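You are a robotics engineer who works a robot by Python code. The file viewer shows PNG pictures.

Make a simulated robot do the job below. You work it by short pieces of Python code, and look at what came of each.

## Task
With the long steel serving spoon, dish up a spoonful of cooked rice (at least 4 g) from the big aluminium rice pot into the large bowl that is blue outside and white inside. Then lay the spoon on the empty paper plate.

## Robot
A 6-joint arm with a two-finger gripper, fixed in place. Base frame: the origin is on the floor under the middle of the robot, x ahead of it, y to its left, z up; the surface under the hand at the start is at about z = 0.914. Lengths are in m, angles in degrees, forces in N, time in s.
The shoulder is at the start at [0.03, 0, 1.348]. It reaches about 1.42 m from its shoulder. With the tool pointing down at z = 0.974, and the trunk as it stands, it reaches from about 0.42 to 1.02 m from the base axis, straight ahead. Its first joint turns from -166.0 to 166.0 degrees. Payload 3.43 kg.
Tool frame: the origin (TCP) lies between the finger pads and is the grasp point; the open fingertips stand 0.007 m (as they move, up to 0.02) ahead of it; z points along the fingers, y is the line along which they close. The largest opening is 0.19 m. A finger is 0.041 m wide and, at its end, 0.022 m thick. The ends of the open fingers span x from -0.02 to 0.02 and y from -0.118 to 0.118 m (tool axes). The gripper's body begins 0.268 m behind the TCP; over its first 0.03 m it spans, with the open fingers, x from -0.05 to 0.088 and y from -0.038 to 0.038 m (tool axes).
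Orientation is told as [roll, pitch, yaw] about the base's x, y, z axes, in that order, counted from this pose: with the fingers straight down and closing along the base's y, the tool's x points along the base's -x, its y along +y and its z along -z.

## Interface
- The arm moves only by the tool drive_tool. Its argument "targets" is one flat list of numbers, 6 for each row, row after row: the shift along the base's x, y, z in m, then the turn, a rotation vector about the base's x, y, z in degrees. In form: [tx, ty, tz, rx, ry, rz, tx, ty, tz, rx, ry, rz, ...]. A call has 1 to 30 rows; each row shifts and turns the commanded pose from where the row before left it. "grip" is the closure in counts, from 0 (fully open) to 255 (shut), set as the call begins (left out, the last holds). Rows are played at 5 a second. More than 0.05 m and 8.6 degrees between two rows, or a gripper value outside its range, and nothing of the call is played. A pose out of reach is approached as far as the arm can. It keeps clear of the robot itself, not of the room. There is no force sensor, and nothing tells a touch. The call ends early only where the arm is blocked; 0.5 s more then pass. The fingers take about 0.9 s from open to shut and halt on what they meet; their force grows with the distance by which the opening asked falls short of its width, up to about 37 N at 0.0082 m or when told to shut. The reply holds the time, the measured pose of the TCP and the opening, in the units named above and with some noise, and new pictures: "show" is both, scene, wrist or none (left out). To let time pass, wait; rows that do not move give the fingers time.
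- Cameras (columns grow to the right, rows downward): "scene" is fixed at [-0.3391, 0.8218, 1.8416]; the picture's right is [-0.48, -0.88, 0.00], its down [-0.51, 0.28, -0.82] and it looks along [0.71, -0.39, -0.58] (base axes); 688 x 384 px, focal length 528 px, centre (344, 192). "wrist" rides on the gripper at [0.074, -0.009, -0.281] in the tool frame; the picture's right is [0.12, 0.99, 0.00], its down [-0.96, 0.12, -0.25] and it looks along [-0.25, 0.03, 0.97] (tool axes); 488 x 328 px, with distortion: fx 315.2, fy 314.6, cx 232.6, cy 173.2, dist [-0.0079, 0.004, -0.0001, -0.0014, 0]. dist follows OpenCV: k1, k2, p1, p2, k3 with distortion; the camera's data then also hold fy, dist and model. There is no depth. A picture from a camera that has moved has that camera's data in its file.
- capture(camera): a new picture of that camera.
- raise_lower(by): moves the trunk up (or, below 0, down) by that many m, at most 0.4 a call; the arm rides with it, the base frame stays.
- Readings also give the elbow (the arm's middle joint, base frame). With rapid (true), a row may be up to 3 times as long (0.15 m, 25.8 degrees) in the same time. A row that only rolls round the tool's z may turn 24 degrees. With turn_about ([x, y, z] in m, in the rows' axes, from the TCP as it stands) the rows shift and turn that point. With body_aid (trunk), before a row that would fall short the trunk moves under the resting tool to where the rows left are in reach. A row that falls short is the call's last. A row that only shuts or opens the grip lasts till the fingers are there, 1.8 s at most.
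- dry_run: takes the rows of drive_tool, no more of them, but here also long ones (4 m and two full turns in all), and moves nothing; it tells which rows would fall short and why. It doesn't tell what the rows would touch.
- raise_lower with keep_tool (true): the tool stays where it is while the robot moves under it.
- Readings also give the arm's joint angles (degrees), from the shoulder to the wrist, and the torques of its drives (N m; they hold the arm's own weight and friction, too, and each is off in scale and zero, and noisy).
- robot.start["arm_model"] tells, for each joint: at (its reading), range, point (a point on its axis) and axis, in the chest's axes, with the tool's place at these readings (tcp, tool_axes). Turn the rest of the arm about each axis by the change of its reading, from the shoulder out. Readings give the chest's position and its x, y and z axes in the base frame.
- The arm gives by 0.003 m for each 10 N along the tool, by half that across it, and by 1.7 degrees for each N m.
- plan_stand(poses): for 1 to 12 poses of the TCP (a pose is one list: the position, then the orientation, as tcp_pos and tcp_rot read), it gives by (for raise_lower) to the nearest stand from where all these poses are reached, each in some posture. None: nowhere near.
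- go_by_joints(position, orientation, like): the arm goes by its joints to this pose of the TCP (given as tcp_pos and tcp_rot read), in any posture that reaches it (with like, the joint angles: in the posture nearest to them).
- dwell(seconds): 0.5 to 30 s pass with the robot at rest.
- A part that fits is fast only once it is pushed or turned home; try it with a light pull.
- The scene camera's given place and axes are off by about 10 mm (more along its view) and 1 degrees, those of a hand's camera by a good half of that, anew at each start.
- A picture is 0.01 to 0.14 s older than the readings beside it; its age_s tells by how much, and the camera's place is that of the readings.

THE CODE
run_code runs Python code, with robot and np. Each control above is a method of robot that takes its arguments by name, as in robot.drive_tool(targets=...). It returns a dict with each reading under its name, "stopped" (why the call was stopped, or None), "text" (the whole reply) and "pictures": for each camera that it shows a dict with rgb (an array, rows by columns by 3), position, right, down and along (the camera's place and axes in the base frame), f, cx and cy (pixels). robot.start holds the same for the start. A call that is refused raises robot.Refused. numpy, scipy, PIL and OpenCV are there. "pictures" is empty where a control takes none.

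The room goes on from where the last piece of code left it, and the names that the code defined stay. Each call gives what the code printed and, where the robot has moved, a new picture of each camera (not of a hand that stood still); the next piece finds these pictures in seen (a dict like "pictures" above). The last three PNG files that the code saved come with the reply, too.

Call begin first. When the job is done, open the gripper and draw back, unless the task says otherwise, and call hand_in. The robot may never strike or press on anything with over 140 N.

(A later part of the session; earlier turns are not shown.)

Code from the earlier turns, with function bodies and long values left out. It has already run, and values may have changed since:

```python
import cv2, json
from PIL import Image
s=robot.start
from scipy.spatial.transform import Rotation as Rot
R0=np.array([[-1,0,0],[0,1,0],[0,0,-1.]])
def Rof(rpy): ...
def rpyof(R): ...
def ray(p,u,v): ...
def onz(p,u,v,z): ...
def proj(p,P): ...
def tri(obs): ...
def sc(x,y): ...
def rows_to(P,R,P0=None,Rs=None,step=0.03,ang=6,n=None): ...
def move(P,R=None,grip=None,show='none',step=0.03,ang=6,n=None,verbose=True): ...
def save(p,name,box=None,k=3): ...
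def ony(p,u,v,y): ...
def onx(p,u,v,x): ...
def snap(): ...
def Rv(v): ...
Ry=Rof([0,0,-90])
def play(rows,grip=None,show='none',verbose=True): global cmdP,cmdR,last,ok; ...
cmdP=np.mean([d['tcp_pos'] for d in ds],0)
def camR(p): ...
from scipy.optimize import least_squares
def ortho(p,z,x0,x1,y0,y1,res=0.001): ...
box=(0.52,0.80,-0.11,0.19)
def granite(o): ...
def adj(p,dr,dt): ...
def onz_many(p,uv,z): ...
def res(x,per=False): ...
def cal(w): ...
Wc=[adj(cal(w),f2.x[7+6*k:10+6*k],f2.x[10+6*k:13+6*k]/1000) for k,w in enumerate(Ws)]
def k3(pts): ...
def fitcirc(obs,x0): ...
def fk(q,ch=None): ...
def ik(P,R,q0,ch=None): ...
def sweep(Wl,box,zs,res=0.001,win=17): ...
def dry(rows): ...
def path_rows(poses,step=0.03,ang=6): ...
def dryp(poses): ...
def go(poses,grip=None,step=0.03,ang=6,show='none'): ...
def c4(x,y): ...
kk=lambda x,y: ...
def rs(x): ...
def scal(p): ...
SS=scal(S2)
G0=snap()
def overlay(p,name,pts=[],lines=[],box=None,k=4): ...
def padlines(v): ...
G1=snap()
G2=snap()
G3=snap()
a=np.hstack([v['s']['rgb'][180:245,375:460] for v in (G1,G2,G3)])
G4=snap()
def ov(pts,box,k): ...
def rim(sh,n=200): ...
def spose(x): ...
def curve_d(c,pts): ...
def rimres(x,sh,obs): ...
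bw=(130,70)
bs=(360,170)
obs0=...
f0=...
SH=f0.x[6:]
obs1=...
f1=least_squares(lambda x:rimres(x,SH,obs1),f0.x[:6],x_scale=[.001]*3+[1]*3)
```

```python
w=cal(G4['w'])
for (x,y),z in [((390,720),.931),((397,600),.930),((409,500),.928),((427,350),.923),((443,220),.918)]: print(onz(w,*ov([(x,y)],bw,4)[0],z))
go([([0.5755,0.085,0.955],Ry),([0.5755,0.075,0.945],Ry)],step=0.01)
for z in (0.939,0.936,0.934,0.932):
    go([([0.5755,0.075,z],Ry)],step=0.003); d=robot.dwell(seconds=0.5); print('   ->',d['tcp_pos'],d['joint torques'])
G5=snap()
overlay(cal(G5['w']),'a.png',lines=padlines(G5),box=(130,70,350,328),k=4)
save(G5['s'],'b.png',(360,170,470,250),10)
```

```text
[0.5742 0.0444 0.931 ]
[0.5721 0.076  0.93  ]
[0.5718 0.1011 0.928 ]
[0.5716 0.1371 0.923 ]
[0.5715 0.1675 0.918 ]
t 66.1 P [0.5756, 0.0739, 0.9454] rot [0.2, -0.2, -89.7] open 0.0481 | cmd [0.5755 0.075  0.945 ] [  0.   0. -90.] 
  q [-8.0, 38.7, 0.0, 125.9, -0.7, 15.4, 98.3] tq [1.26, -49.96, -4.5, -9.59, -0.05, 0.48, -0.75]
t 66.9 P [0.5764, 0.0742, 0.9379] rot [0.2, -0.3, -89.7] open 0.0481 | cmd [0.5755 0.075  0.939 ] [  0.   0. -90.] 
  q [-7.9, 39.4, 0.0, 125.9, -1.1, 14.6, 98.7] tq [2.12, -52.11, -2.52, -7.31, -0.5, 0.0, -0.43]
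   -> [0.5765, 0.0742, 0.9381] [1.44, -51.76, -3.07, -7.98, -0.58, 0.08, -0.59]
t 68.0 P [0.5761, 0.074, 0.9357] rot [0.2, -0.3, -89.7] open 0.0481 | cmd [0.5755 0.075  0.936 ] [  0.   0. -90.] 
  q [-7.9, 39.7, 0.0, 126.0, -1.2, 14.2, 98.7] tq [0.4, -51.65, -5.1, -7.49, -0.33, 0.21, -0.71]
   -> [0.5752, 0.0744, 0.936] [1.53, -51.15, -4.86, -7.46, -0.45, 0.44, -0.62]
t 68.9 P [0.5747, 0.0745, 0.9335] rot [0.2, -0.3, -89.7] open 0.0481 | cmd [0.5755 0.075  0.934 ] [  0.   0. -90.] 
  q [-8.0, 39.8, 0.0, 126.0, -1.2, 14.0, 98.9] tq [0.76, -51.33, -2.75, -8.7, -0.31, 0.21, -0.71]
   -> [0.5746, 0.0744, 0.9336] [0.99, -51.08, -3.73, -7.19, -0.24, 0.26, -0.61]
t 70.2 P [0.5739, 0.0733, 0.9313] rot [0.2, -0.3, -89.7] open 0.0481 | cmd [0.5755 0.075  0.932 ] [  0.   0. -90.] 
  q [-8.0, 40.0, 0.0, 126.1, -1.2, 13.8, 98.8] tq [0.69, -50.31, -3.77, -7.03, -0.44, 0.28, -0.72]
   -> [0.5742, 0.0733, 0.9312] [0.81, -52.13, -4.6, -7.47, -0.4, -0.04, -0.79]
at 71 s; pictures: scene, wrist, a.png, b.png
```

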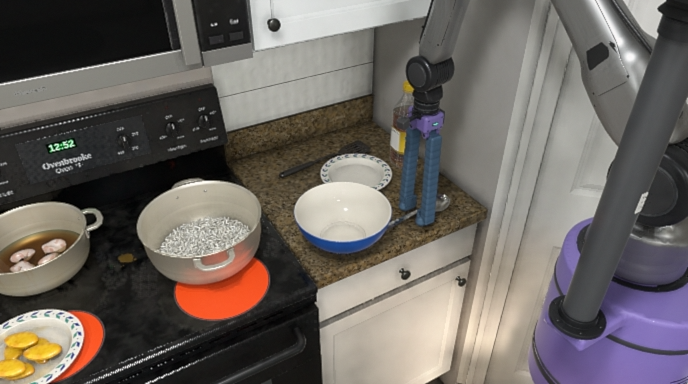

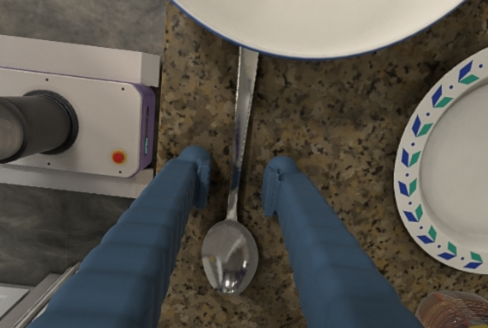

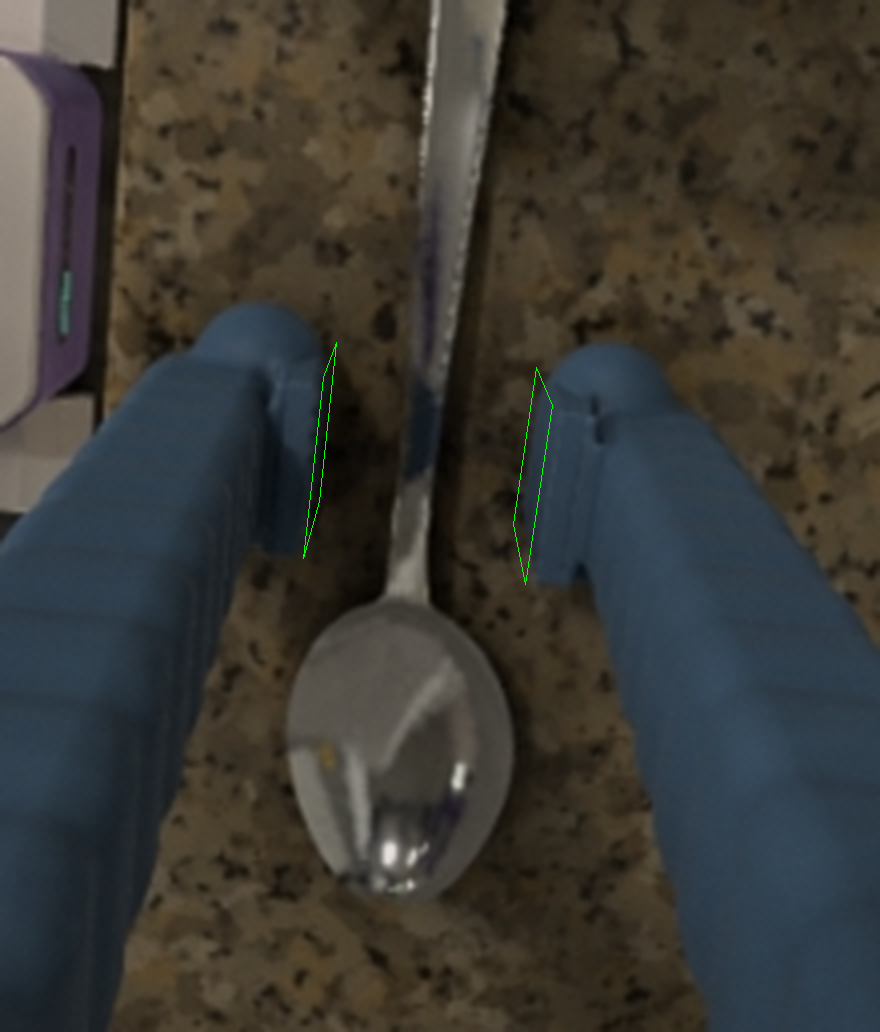

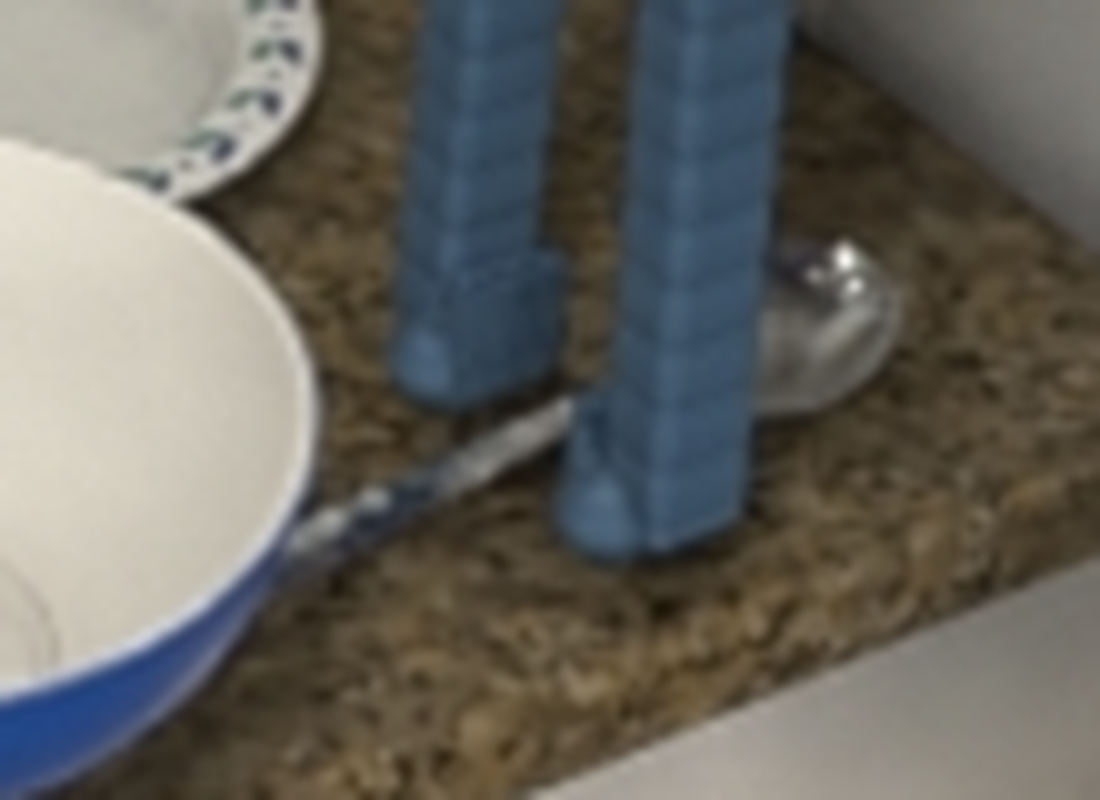

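```python
for z in (0.930,0.928,0.926,0.924,0.922):
    play(rows_to([0.5755,0.075,z],Ry,step=0.003),verbose=False); d=robot.dwell(seconds=0.5); print(z,'   ->',d['tcp_pos'],d['tcp_rot'],d['joint torques'])
    if d['tcp_pos'][2]>z+0.0015: break
```

```text
0.93    -> [0.5744, 0.0744, 0.9307] [0.2, -0.3, -89.7] [1.21, -51.3, -3.4, -6.5, -0.4, 0.28, -0.72]
0.928    -> [0.5746, 0.074, 0.9302] [0.1, -0.2, -89.8] [0.63, -49.31, -2.94, -8.33, -0.68, -0.12, -0.5]
at 73 s; pictures: scene, wrist
```

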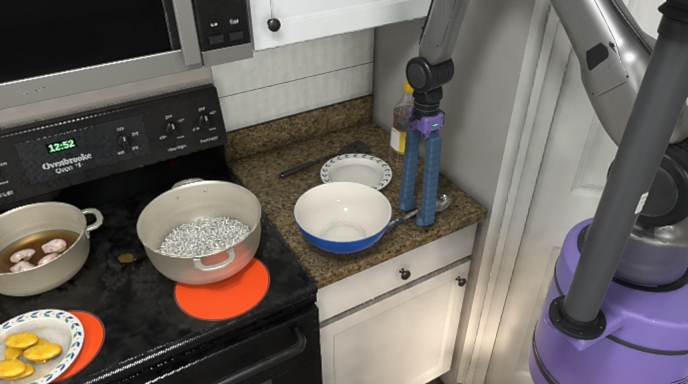

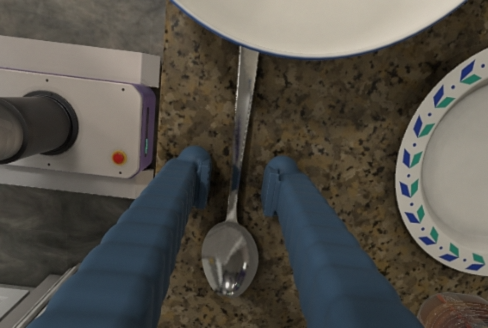

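```python
go([([0.5745,0.079,0.9325],Ry)],step=0.003)
play([[0]*6],grip=228)
play([[0]*6],grip=240)
Ga=snap()
play([[0]*6],grip=248)
Gb=snap(); print(Ga['op'],Gb['op'])
a=np.hstack([v['w']['rgb'][120:328,170:300] for v in (G5,Ga,Gb)]); save(a,'a.png',k=4)
a=np.hstack([v['s']['rgb'][180:245,375:460] for v in (G5,Ga,Gb)]); save(a,'b.png',k=6)
```

```text
t 74.2 P [0.5745, 0.0778, 0.9317] rot [0.1, -0.3, -89.6] open 0.0481 | cmd [0.5745 0.079  0.9325] [  0.   0. -90.] 
  q [-8.4, 40.0, 0.0, 126.1, -1.3, 13.8, 99.2] tq [0.06, -52.92, -3.27, -7.43, -0.38, 0.3, -0.61]
t 74.7 P [0.5755, 0.0783, 0.9322] rot [0.1, -0.3, -89.6] open 0.0197 | cmd [0.5745 0.079  0.9325] [  0.   0. -90.] 
  q [-8.4, 40.0, 0.0, 126.0, -1.3, 13.9, 99.3] tq [0.67, -51.44, -3.43, -7.8, -0.07, 0.06, -0.78]
t 75.3 P [0.575, 0.078, 0.9321] rot [0.0, -0.3, -89.6] open 0.0109 | cmd [0.5745 0.079  0.9325] [  0.   0. -90.] 
  q [-8.4, 40.0, 0.0, 126.0, -1.2, 13.9, 99.2] tq [1.95, -51.74, -5.69, -7.3, -0.48, 0.34, -0.69]
t 76.6 P [0.5752, 0.0779, 0.9326] rot [0.0, -0.2, -89.6] open 0.0096 | cmd [0.5745 0.079  0.9325] [  0.   0. -90.] 
  q [-8.4, 40.0, 0.0, 125.9, -1.1, 14.2, 99.0] tq [0.3, -50.21, -5.3, -7.33, -0.56, 0.36, -0.76]
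0.0109 0.0096
at 77 s; pictures: scene, wrist, a.png, b.png
```

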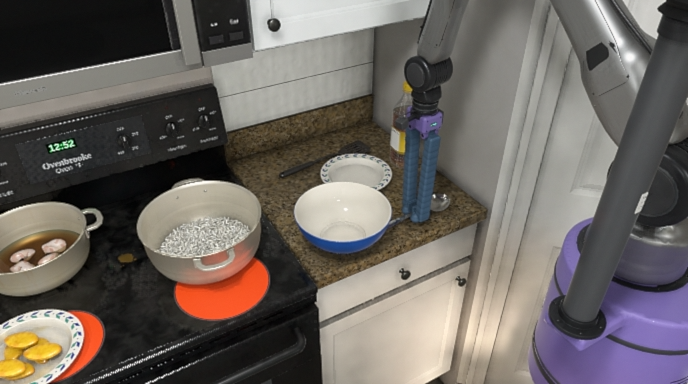

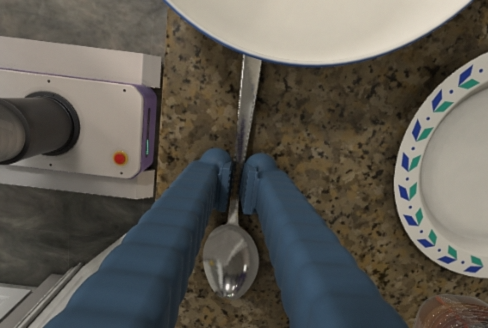

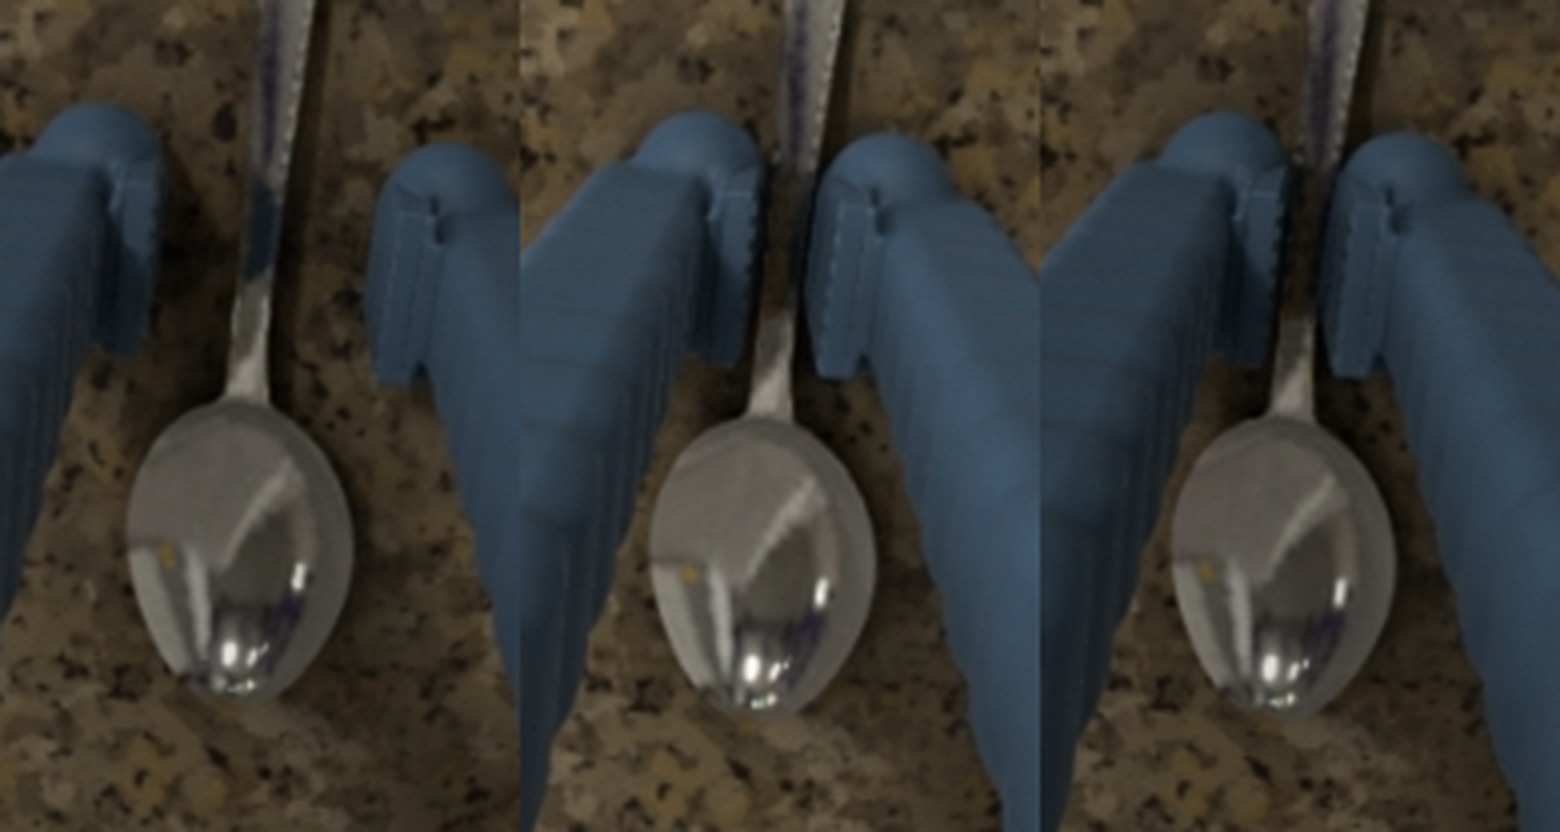

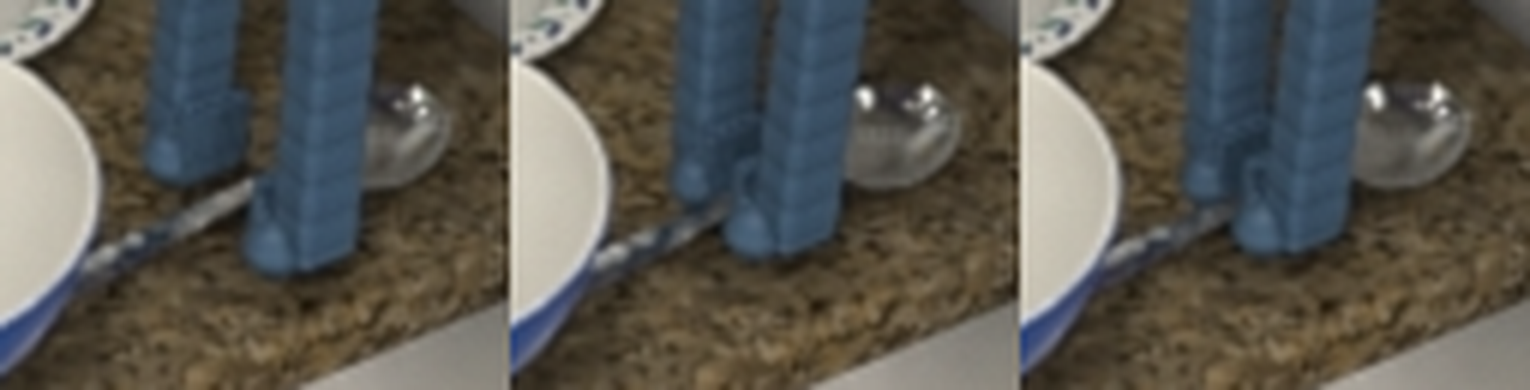

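```python
go([([0.5745,0.073,0.939],Ry),([0.5745,0.042,0.942],Ry)],step=0.006)
Gc=snap(); print(Gc['op'])
save(Gc['w'],'a.png',(130,0,350,328),3.5)
save(Gc['s'],'b.png',(360,160,480,250),10)
```

```text
t 79.0 P [0.5732, 0.0407, 0.9441] rot [-0.2, -0.1, -89.8] open 0.0049 | cmd [0.5745 0.042  0.942 ] [  0.   0. -90.] 
  q [-4.4, 38.7, 0.0, 126.5, -0.4, 14.8, 94.5] tq [1.07, -46.2, -4.39, -7.03, -0.18, 0.33, -0.7]
0.0049
at 79 s; pictures: scene, wrist, a.png, b.png
```

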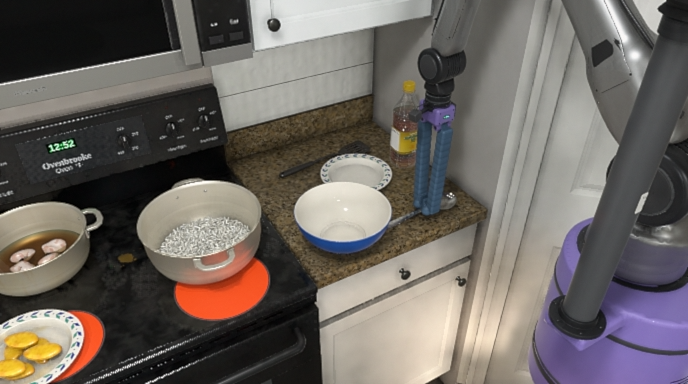

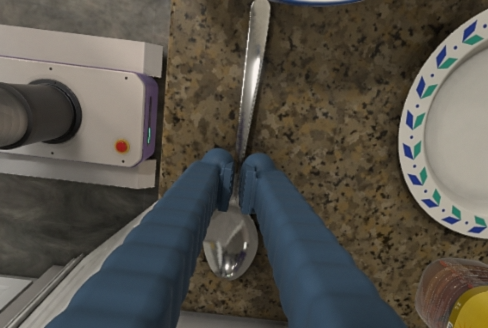

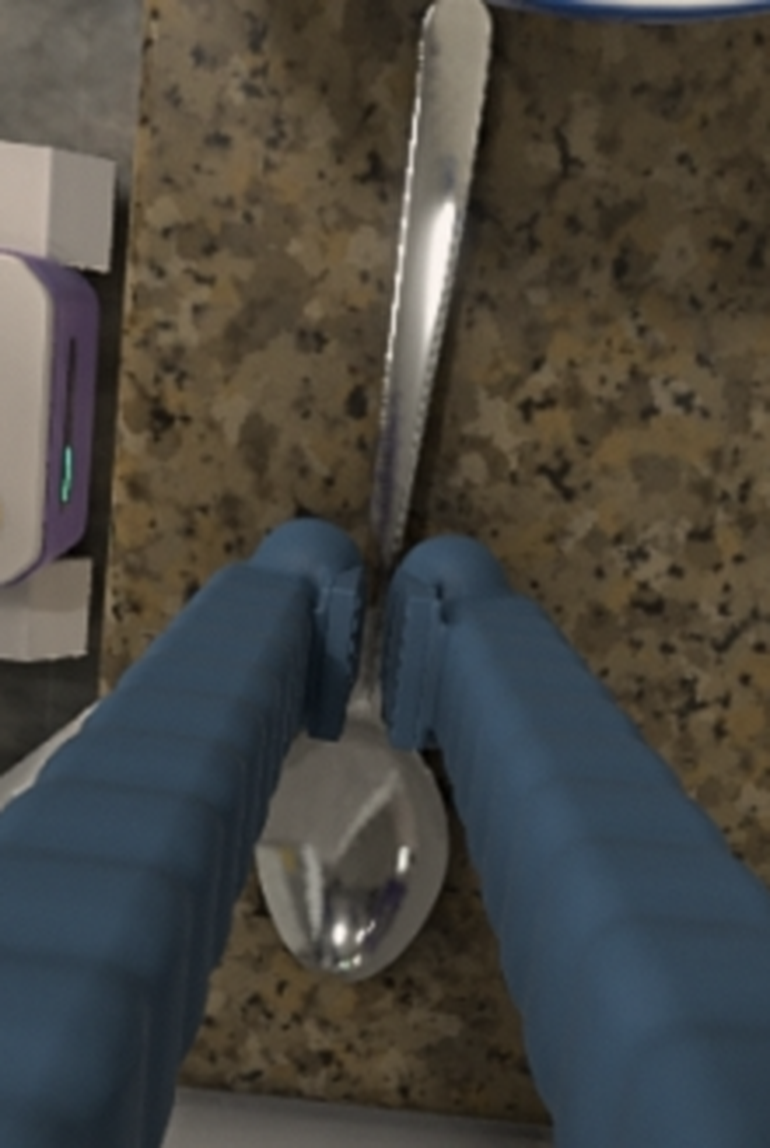

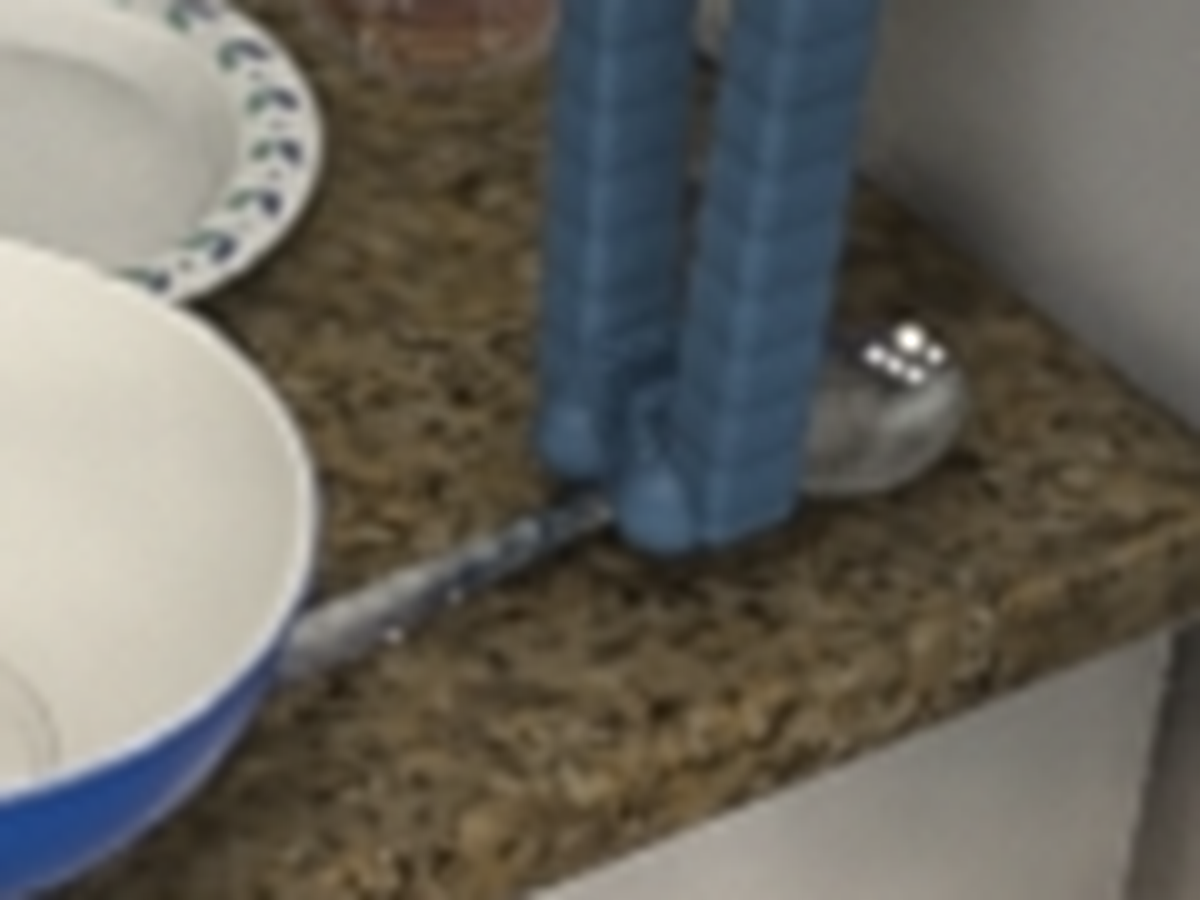

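```python
play([[0]*6],grip=190)
go([([0.5745,0.042,0.96],Ry),([0.5745,0.06,1.03],Ry)],step=0.02)
Gd=snap()
save(Gd['w'],'a.png',(130,0,350,328),3.5)
def lookR(P):
    x=SS['position']-P; x/=np.linalg.norm(x); y=np.cross([0,0,-1],x); y/=np.linalg.norm(y); return np.stack([x,y,np.cross(x,y)],1)
for P in ([0.25,0.62,1.35],[0.1,0.70,1.48],[0.05,0.55,1.5],[0.1,0.8,1.5]):
    P=np.array(P);R=lookR(P); print(P,rpyof(R),proj(SS,P),ik(P,R,s['joint angles']),np.linalg.norm(P-SS['position']))
    dryp([([0.56,0.15,1.2],R0),([0.52,0.57,1.25],R0),(P,R)])
```

```text
t 80.0 P [0.5728, 0.0405, 0.943] rot [-0.2, -0.3, -89.7] open 0.0483 | cmd [0.5745 0.042  0.942 ] [  0.   0. -90.] 
  q [-4.5, 38.8, 0.0, 126.4, -1.0, 14.9, 95.1] tq [1.26, -52.2, -3.73, -6.88, -0.48, 0.38, -0.54]
t 81.5 P [0.5738, 0.0586, 1.03] rot [0.0, -0.3, -89.7] open 0.0483 | cmd [0.5745 0.06   1.03  ] [  0.   0. -90.] 
  q [-6.5, 30.0, 0.0, 125.2, -0.8, 24.6, 96.9] tq [1.49, -46.4, -4.92, -8.69, -0.23, 0.37, -0.6]
[0.25 0.62 1.35] [  0.      38.9217 -19.6331] [[270.1105 220.0101]] (array([-48.8096,  27.7762,   0.    ,  89.8233,  36.2801,  81.0644,  56.5606]), np.float64(5.542008670924291e-14)) 0.7923731923736678
every row is in reach
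[0.1  0.7  1.48] [ -0.      39.3236 -16.4478] [[247.3616 226.7838]] (array([-62.72  ,  24.1451,   0.    ,  78.3977,  38.5756,  87.0576,  73.7513]), np.float64(5.027727828094923e-14)) 0.5804249374201871
would fall short: row 3 (row 3: the arm would meet the robot's body; short by 0.213 m and 18.0 degrees; no clear posture reaches the last pose from here; it does with the tool turned by [-11.0, 3.0, 9.0] degrees about the base axes; with body_aid the robot looks for a place from which the rows are in reach)
[0.05 0.55 1.5 ] [ -0.      36.4543 -36.0578] [[389.7547 194.5261]] (array([-61.5121,  -0.8233,   0.    , 108.1998,  38.3772,  71.6698,  85.3928]), np.float64(2.207415165340024e-14)) 0.5853690698474815
would fall short: row 3 (row 3: the arm would meet the robot's body; short by 0.42 m and 40.0 degrees; another posture of the arm reaches the last pose; with body_aid the robot looks for a place from which the rows are in reach)
[0.1 0.8 1.5] [ 0.     38.8719 -3.6051] [[149.3225 243.9807]] (array([-67.1444,  44.0548,   0.    ,  39.0936,  38.4009, 107.3724,  79.1428]), np.float64(7.757746814884273e-14)) 0.554214912076731
every row is in reach
at 82 s; pictures: scene, wrist, a.png
```

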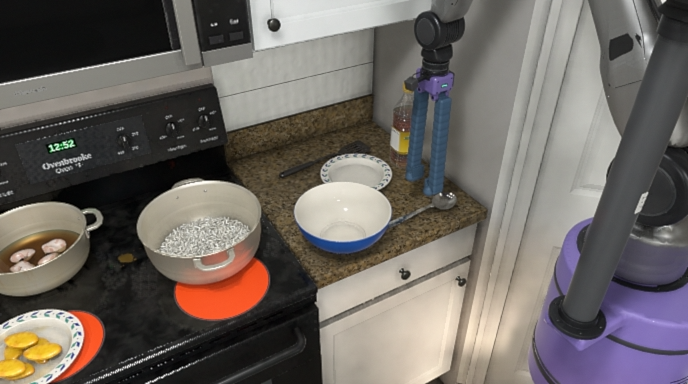

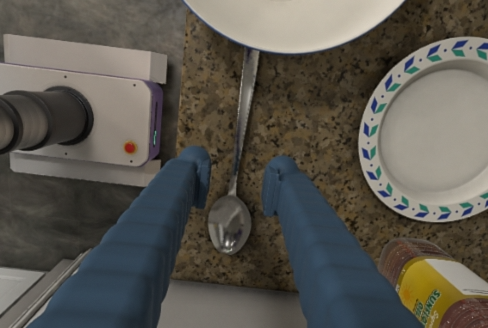

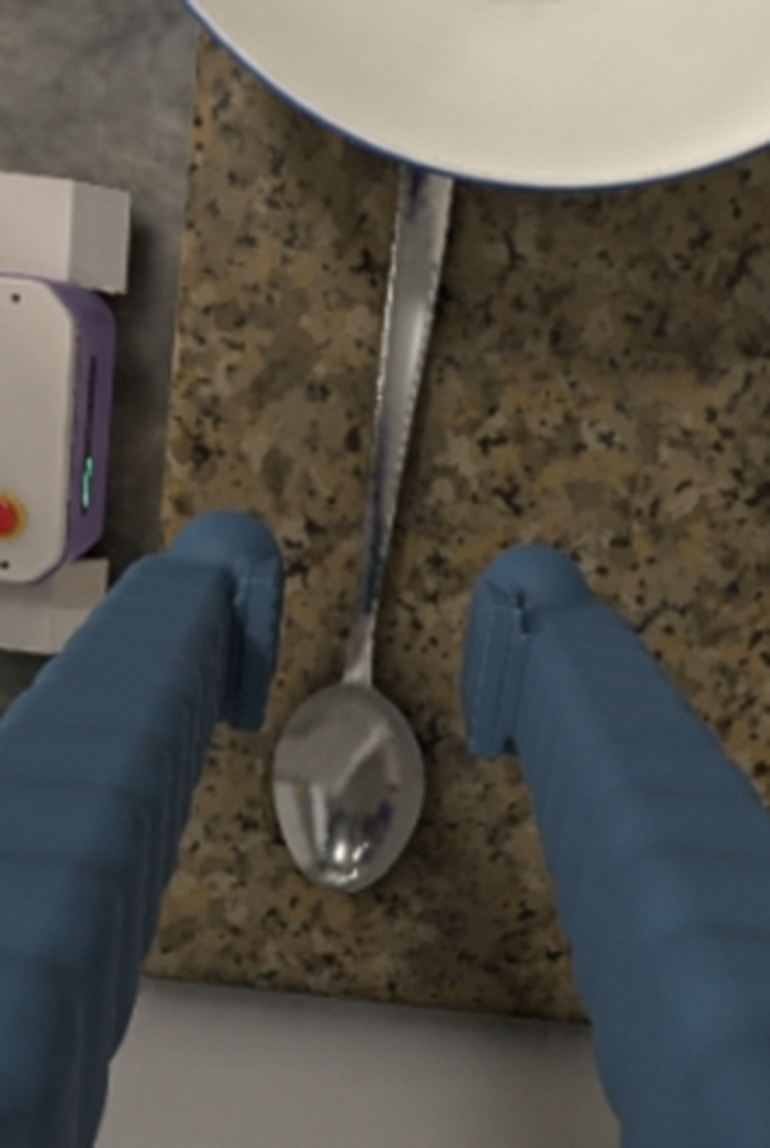

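```python
P=np.array([0.1,0.8,1.5]);R=lookR(P)
go([([0.56,0.15,1.2],Rof([0,0,-45])),([0.52,0.57,1.25],R0),(P,R)],grip=240,step=0.045,ang=8)
def tipcrop(v,n=4):
    u=proj(scal(v['s']),v['P'])[0].astype(int)
    im=np.mean([robot.capture(camera='scene')['pictures']['scene']['rgb'].astype(float) for _ in range(n)],0)
    im=np.clip(255*(im/255)**0.7,0,255).astype(np.uint8)
    return im[u[1]-50:u[1]+40,u[0]-55:u[0]+55]
F0=snap(); c0=tipcrop(F0); save(c0,'a.png',k=10)
go([(P,R@Rv([0,0,-50]))],grip=160,ang=8); F1=snap(); c1=tipcrop(F1); save(c1,'b.png',k=10)
go([(P,R@Rv([0,0,-179]))],grip=240,ang=8); F2=snap(); c2=tipcrop(F2); save(c2,'c.png',k=10)
```

```text
t 88.9 P [0.099, 0.802, 1.4994] rot [-0.1, 38.6, -3.3] open 0.0112 | cmd [0.1 0.8 1.5] [-0.  38.9 -3.6] 
  q [-67.4, 44.5, 0.0, 37.7, 38.2, 108.1, 79.6] tq [1.75, -64.46, -4.0, -14.88, 0.44, 0.69, -0.58]
t 91.9 P [0.1001, 0.7999, 1.4987] rot [31.8, 23.6, 53.1] open 0.0705 | cmd [0.1 0.8 1.5] [31.7 23.8 53.2] 
  q [-67.2, 43.5, 0.0, 39.8, 38.3, 106.9, 29.0] tq [0.21, -63.38, -2.95, -13.95, 0.62, 0.31, -0.77]
t 96.6 P [0.1003, 0.7995, 1.4993] rot [0.6, -39.1, 175.4] open 0.011 | cmd [0.1 0.8 1.5] [  0.8 -38.9 175.1] 
  q [-67.1, 43.8, 0.0, 39.4, 38.6, 107.4, -100.2] tq [0.15, -65.11, -4.23, -13.27, 0.25, 0.53, -0.62]
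at 97 s; pictures: scene, wrist, a.png, b.png, c.png
```

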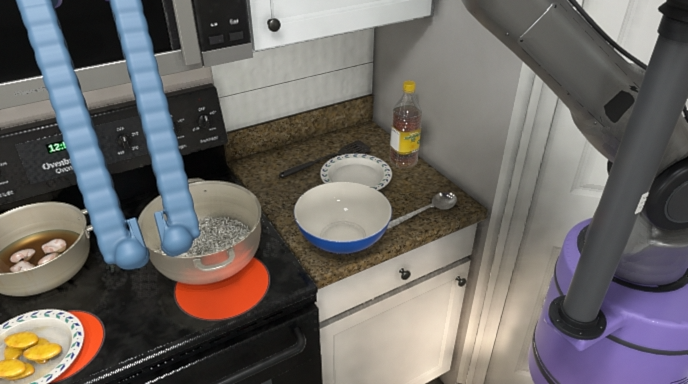

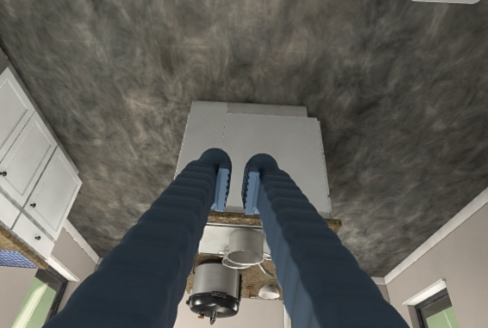

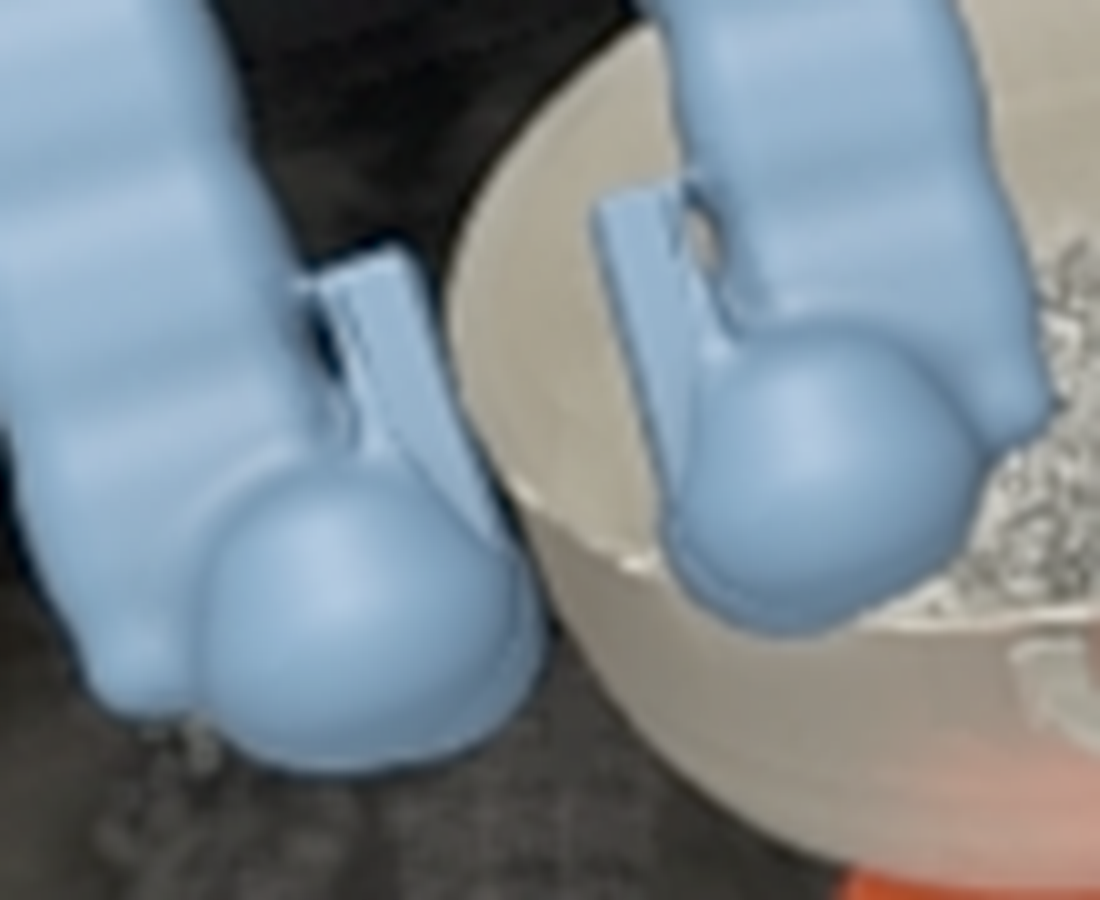

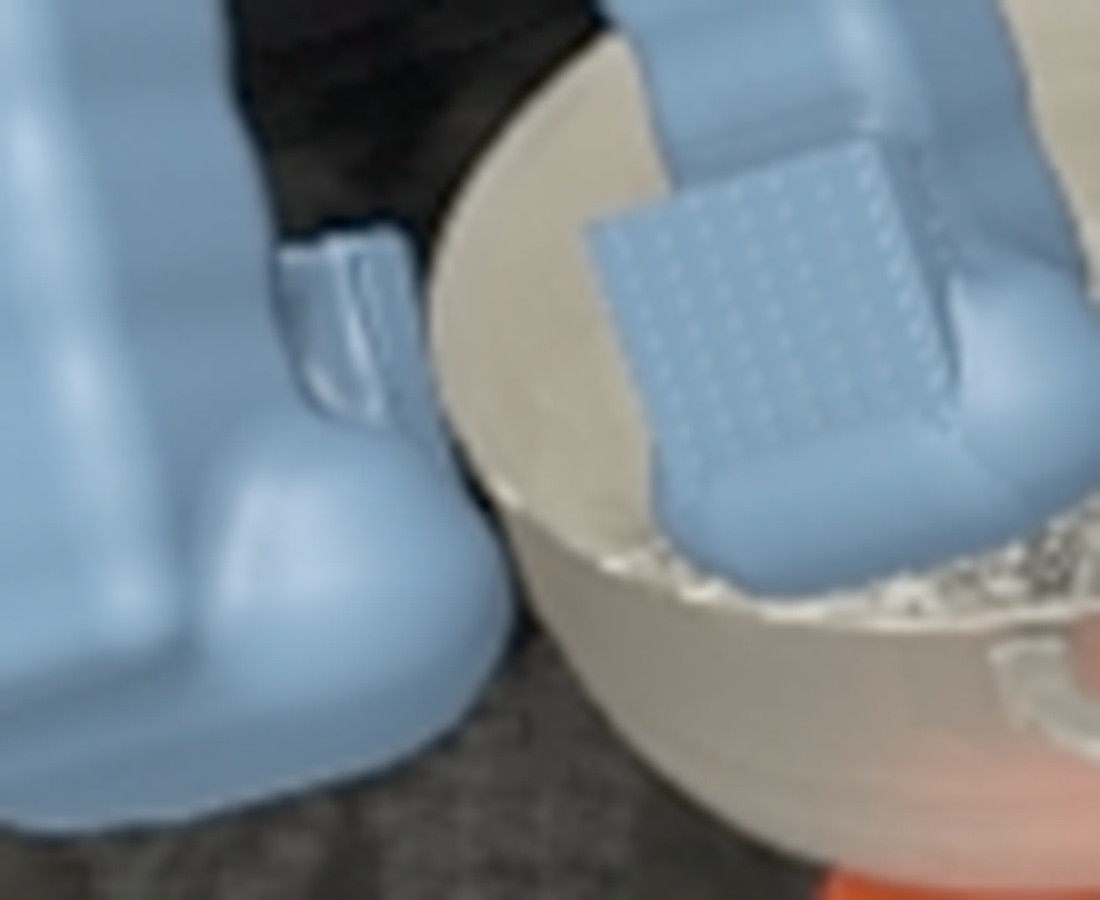

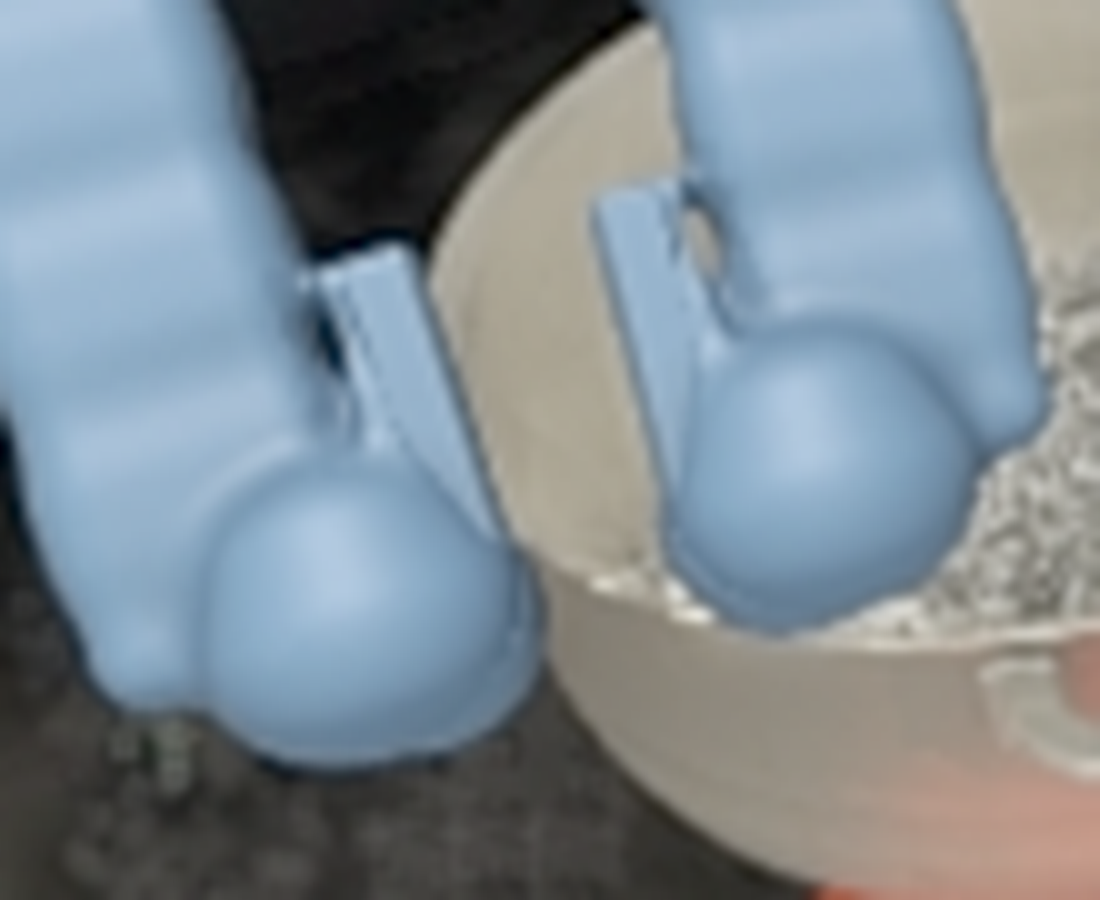

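```python
go([(P,R@Rv([0,0,-90])),(P,R),([0.52,0.57,1.25],R0),([0.56,0.15,1.2],Rof([0,0,-45])),([0.575,0.07,1.08],Ry)],grip=150,step=0.045,ang=8)
r=robot.raise_lower(by=-0.2,keep_tool=True); print(r['text']); chest=np.array(r['chest position'])
```

```text
t 109.6 P [0.5764, 0.0684, 1.077] rot [0.1, -0.1, -89.7] open 0.0783 | cmd [0.575 0.07  1.08 ] [ -0.   0. -90.] 
  q [-7.3, 25.9, 0.0, 123.2, -0.2, 30.8, 97.2] tq [1.58, -43.3, -4.43, -10.0, -0.34, 0.08, -1.08]
time: 113.1
tcp_pos: [0.5762, 0.0685, 1.0769]
tcp_rot: [0.1, -0.2, -89.7]
opening: 0.0783
joint angles: [-7.3, 12.4, 0.0, 111.4, -0.2, 56.2, 97.2]
joint torques: [0.88, -34.89, -3.71, -12.98, -0.43, 0.35, -0.45]
elbow: [0.1969, 0.0205, 1.6983]
trunk travel left (down, up): [-0.125, 0.315]
chest position: [0.0011, 0.0006, 1.1477]
chest axes: [[1.0, 0.0, -0.0007], [0.0, 1.0, -0.0001], [0.0007, 0.0001, 1.0]]
at 113 s; pictures: scene, wrist
```

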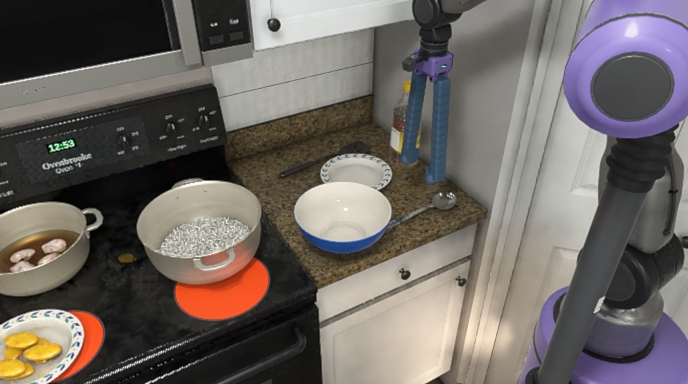

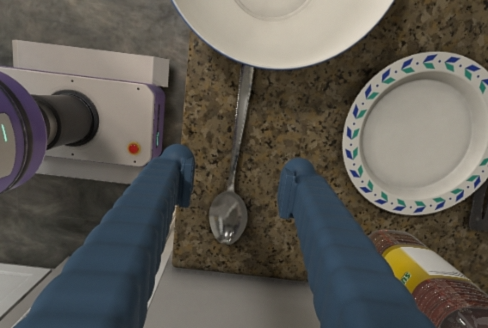

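```python
SV=[]
for a in (-25,18):
    go([([0.575,0.05,1.0],Rv([0,a,0])@Ry)],grip=120,ang=5); SV.append(snap())
go([([0.575,0.05,1.0],Ry)],ang=5); SV.append(snap())
# refine each view against the granite of the reference view
REF=ortho(Wc[1],0.9139,*box)[0]; REFG=cv2.GaussianBlur(cv2.cvtColor(REF,cv2.COLOR_RGB2GRAY).astype(np.float32),(0,0),0.8); REFM=granite(REF)
def refine(w,verbose=True):
    w=cal(w); o,_=ortho(w,0.9139,*box); g=cv2.GaussianBlur(cv2.cvtColor(o,cv2.COLOR_RGB2GRAY).astype(np.float32),(0,0),0.8)
    X=[];U=[];sr=7;h=11
    for i in range(h+sr,g.shape[0]-h-sr,10):
      for j in range(h+sr,g.shape[1]-h-sr,10):
        if REFM[i-h:i+h+1,j-h:j+h+1].mean()<0.99: continue
        c=cv2.matchTemplate(g[i-h-sr:i+h+sr+1,j-h-sr:j+h+sr+1],REFG[i-h:i+h+1,j-h:j+h+1],cv2.TM_CCOEFF_NORMED)
        a,b=np.unravel_index(c.argmax(),c.shape)
        if c.max()<0.8 or min(a,b)==0 or max(a,b)==2*sr: continue
        da=0.5*(c[a-1,b]-c[a+1,b])/(c[a-1,b]-2*c[a,b]+c[a+1,b]); db=0.5*(c[a,b-1]-c[a,b+1])/(c[a,b-1]-2*c[a,b]+c[a,b+1])
        X.append([box[0]+i*.001,box[2]+j*.001,0.9139]);U.append(proj(w,[box[0]+(i+a-sr+da)*.001,box[2]+(j+b-sr+db)*.001,0.9139])[0])
    X=np.array(X);U=np.array(U)
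    f=least_squares(lambda x:np.r_[(proj(adj(w,x[:3],x[3:]/1000),X)-U).ravel(),x[:3]/.3,x[3:]/2],np.zeros(6),loss='soft_l1',f_scale=0.5)
    if verbose: print(len(X),f.x,f.fun.std())
    return adj(w,f.x[:3],f.x[3:]/1000)
SW=[refine(v['w']) for v in SV]
ims=[]
for w in SW:
    o,_=ortho(w,0.9139,0.535,0.615,-0.08,0.21,0.0002); o=o.copy(); print(w['position'])
    for y in np.arange(-0.05,0.21,0.05): cv2.line(o,(int((y+.08)/.0002),0),(int((y+.08)/.0002),25),(255,0,0),1)
    for x in np.arange(0.54,0.615,0.01): cv2.line(o,(0,int((x-.535)/.0002)),(25,int((x-.535)/.0002)),(255,0,0),1)
    ims.append(o)
Image.fromarray(np.vstack(ims)).save('a.png'); save(SW[0],'b.png')
```

```text
t 114.7 P [0.5741, 0.0485, 0.9987] rot [25.0, -0.1, -89.7] open 0.1003 | cmd [0.575 0.05  1.   ] [ 25.  -0. -90.] 
  q [-7.5, 5.6, 0.0, 141.5, -21.5, 8.6, 117.7] tq [0.7, -24.49, -4.72, -11.62, -0.86, -0.63, 0.04]
t 117.5 P [0.5754, 0.0495, 0.9984] rot [-18.2, 0.1, -89.6] open 0.1003 | cmd [0.575 0.05  1.   ] [-18.   0. -90.] 
  q [-4.2, 28.6, 0.0, 100.1, 1.3, 69.4, 93.2] tq [1.81, -49.45, -4.38, -10.8, -0.14, 0.84, -0.78]
t 119.2 P [0.5746, 0.051, 0.9991] rot [0.1, -0.1, -89.6] open 0.1003 | cmd [0.575 0.05  1.   ] [ -0.   0. -90.] 
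  q [-5.3, 16.5, 0.0, 117.7, -0.2, 45.5, 95.2] tq [1.05, -38.58, -4.27, -11.45, -0.41, 0.37, -0.73]
289 [ 0.1665  0.0614  0.0245  1.0606  0.1476 -0.7647] 0.1071100553643446
215 [-0.0729  0.0864  0.0434  0.0657 -0.3368 -0.0172] 0.15643446742760705
230 [-0.0004  0.0445  0.0242  0.2641 -0.1102 -0.789 ] 0.11024035573860126
[0.4497 0.1237 1.2439]
[0.6513 0.1256 1.2635]
[0.5652 0.1261 1.2741]
at 120 s; pictures: scene, wrist, a.png, b.png
```

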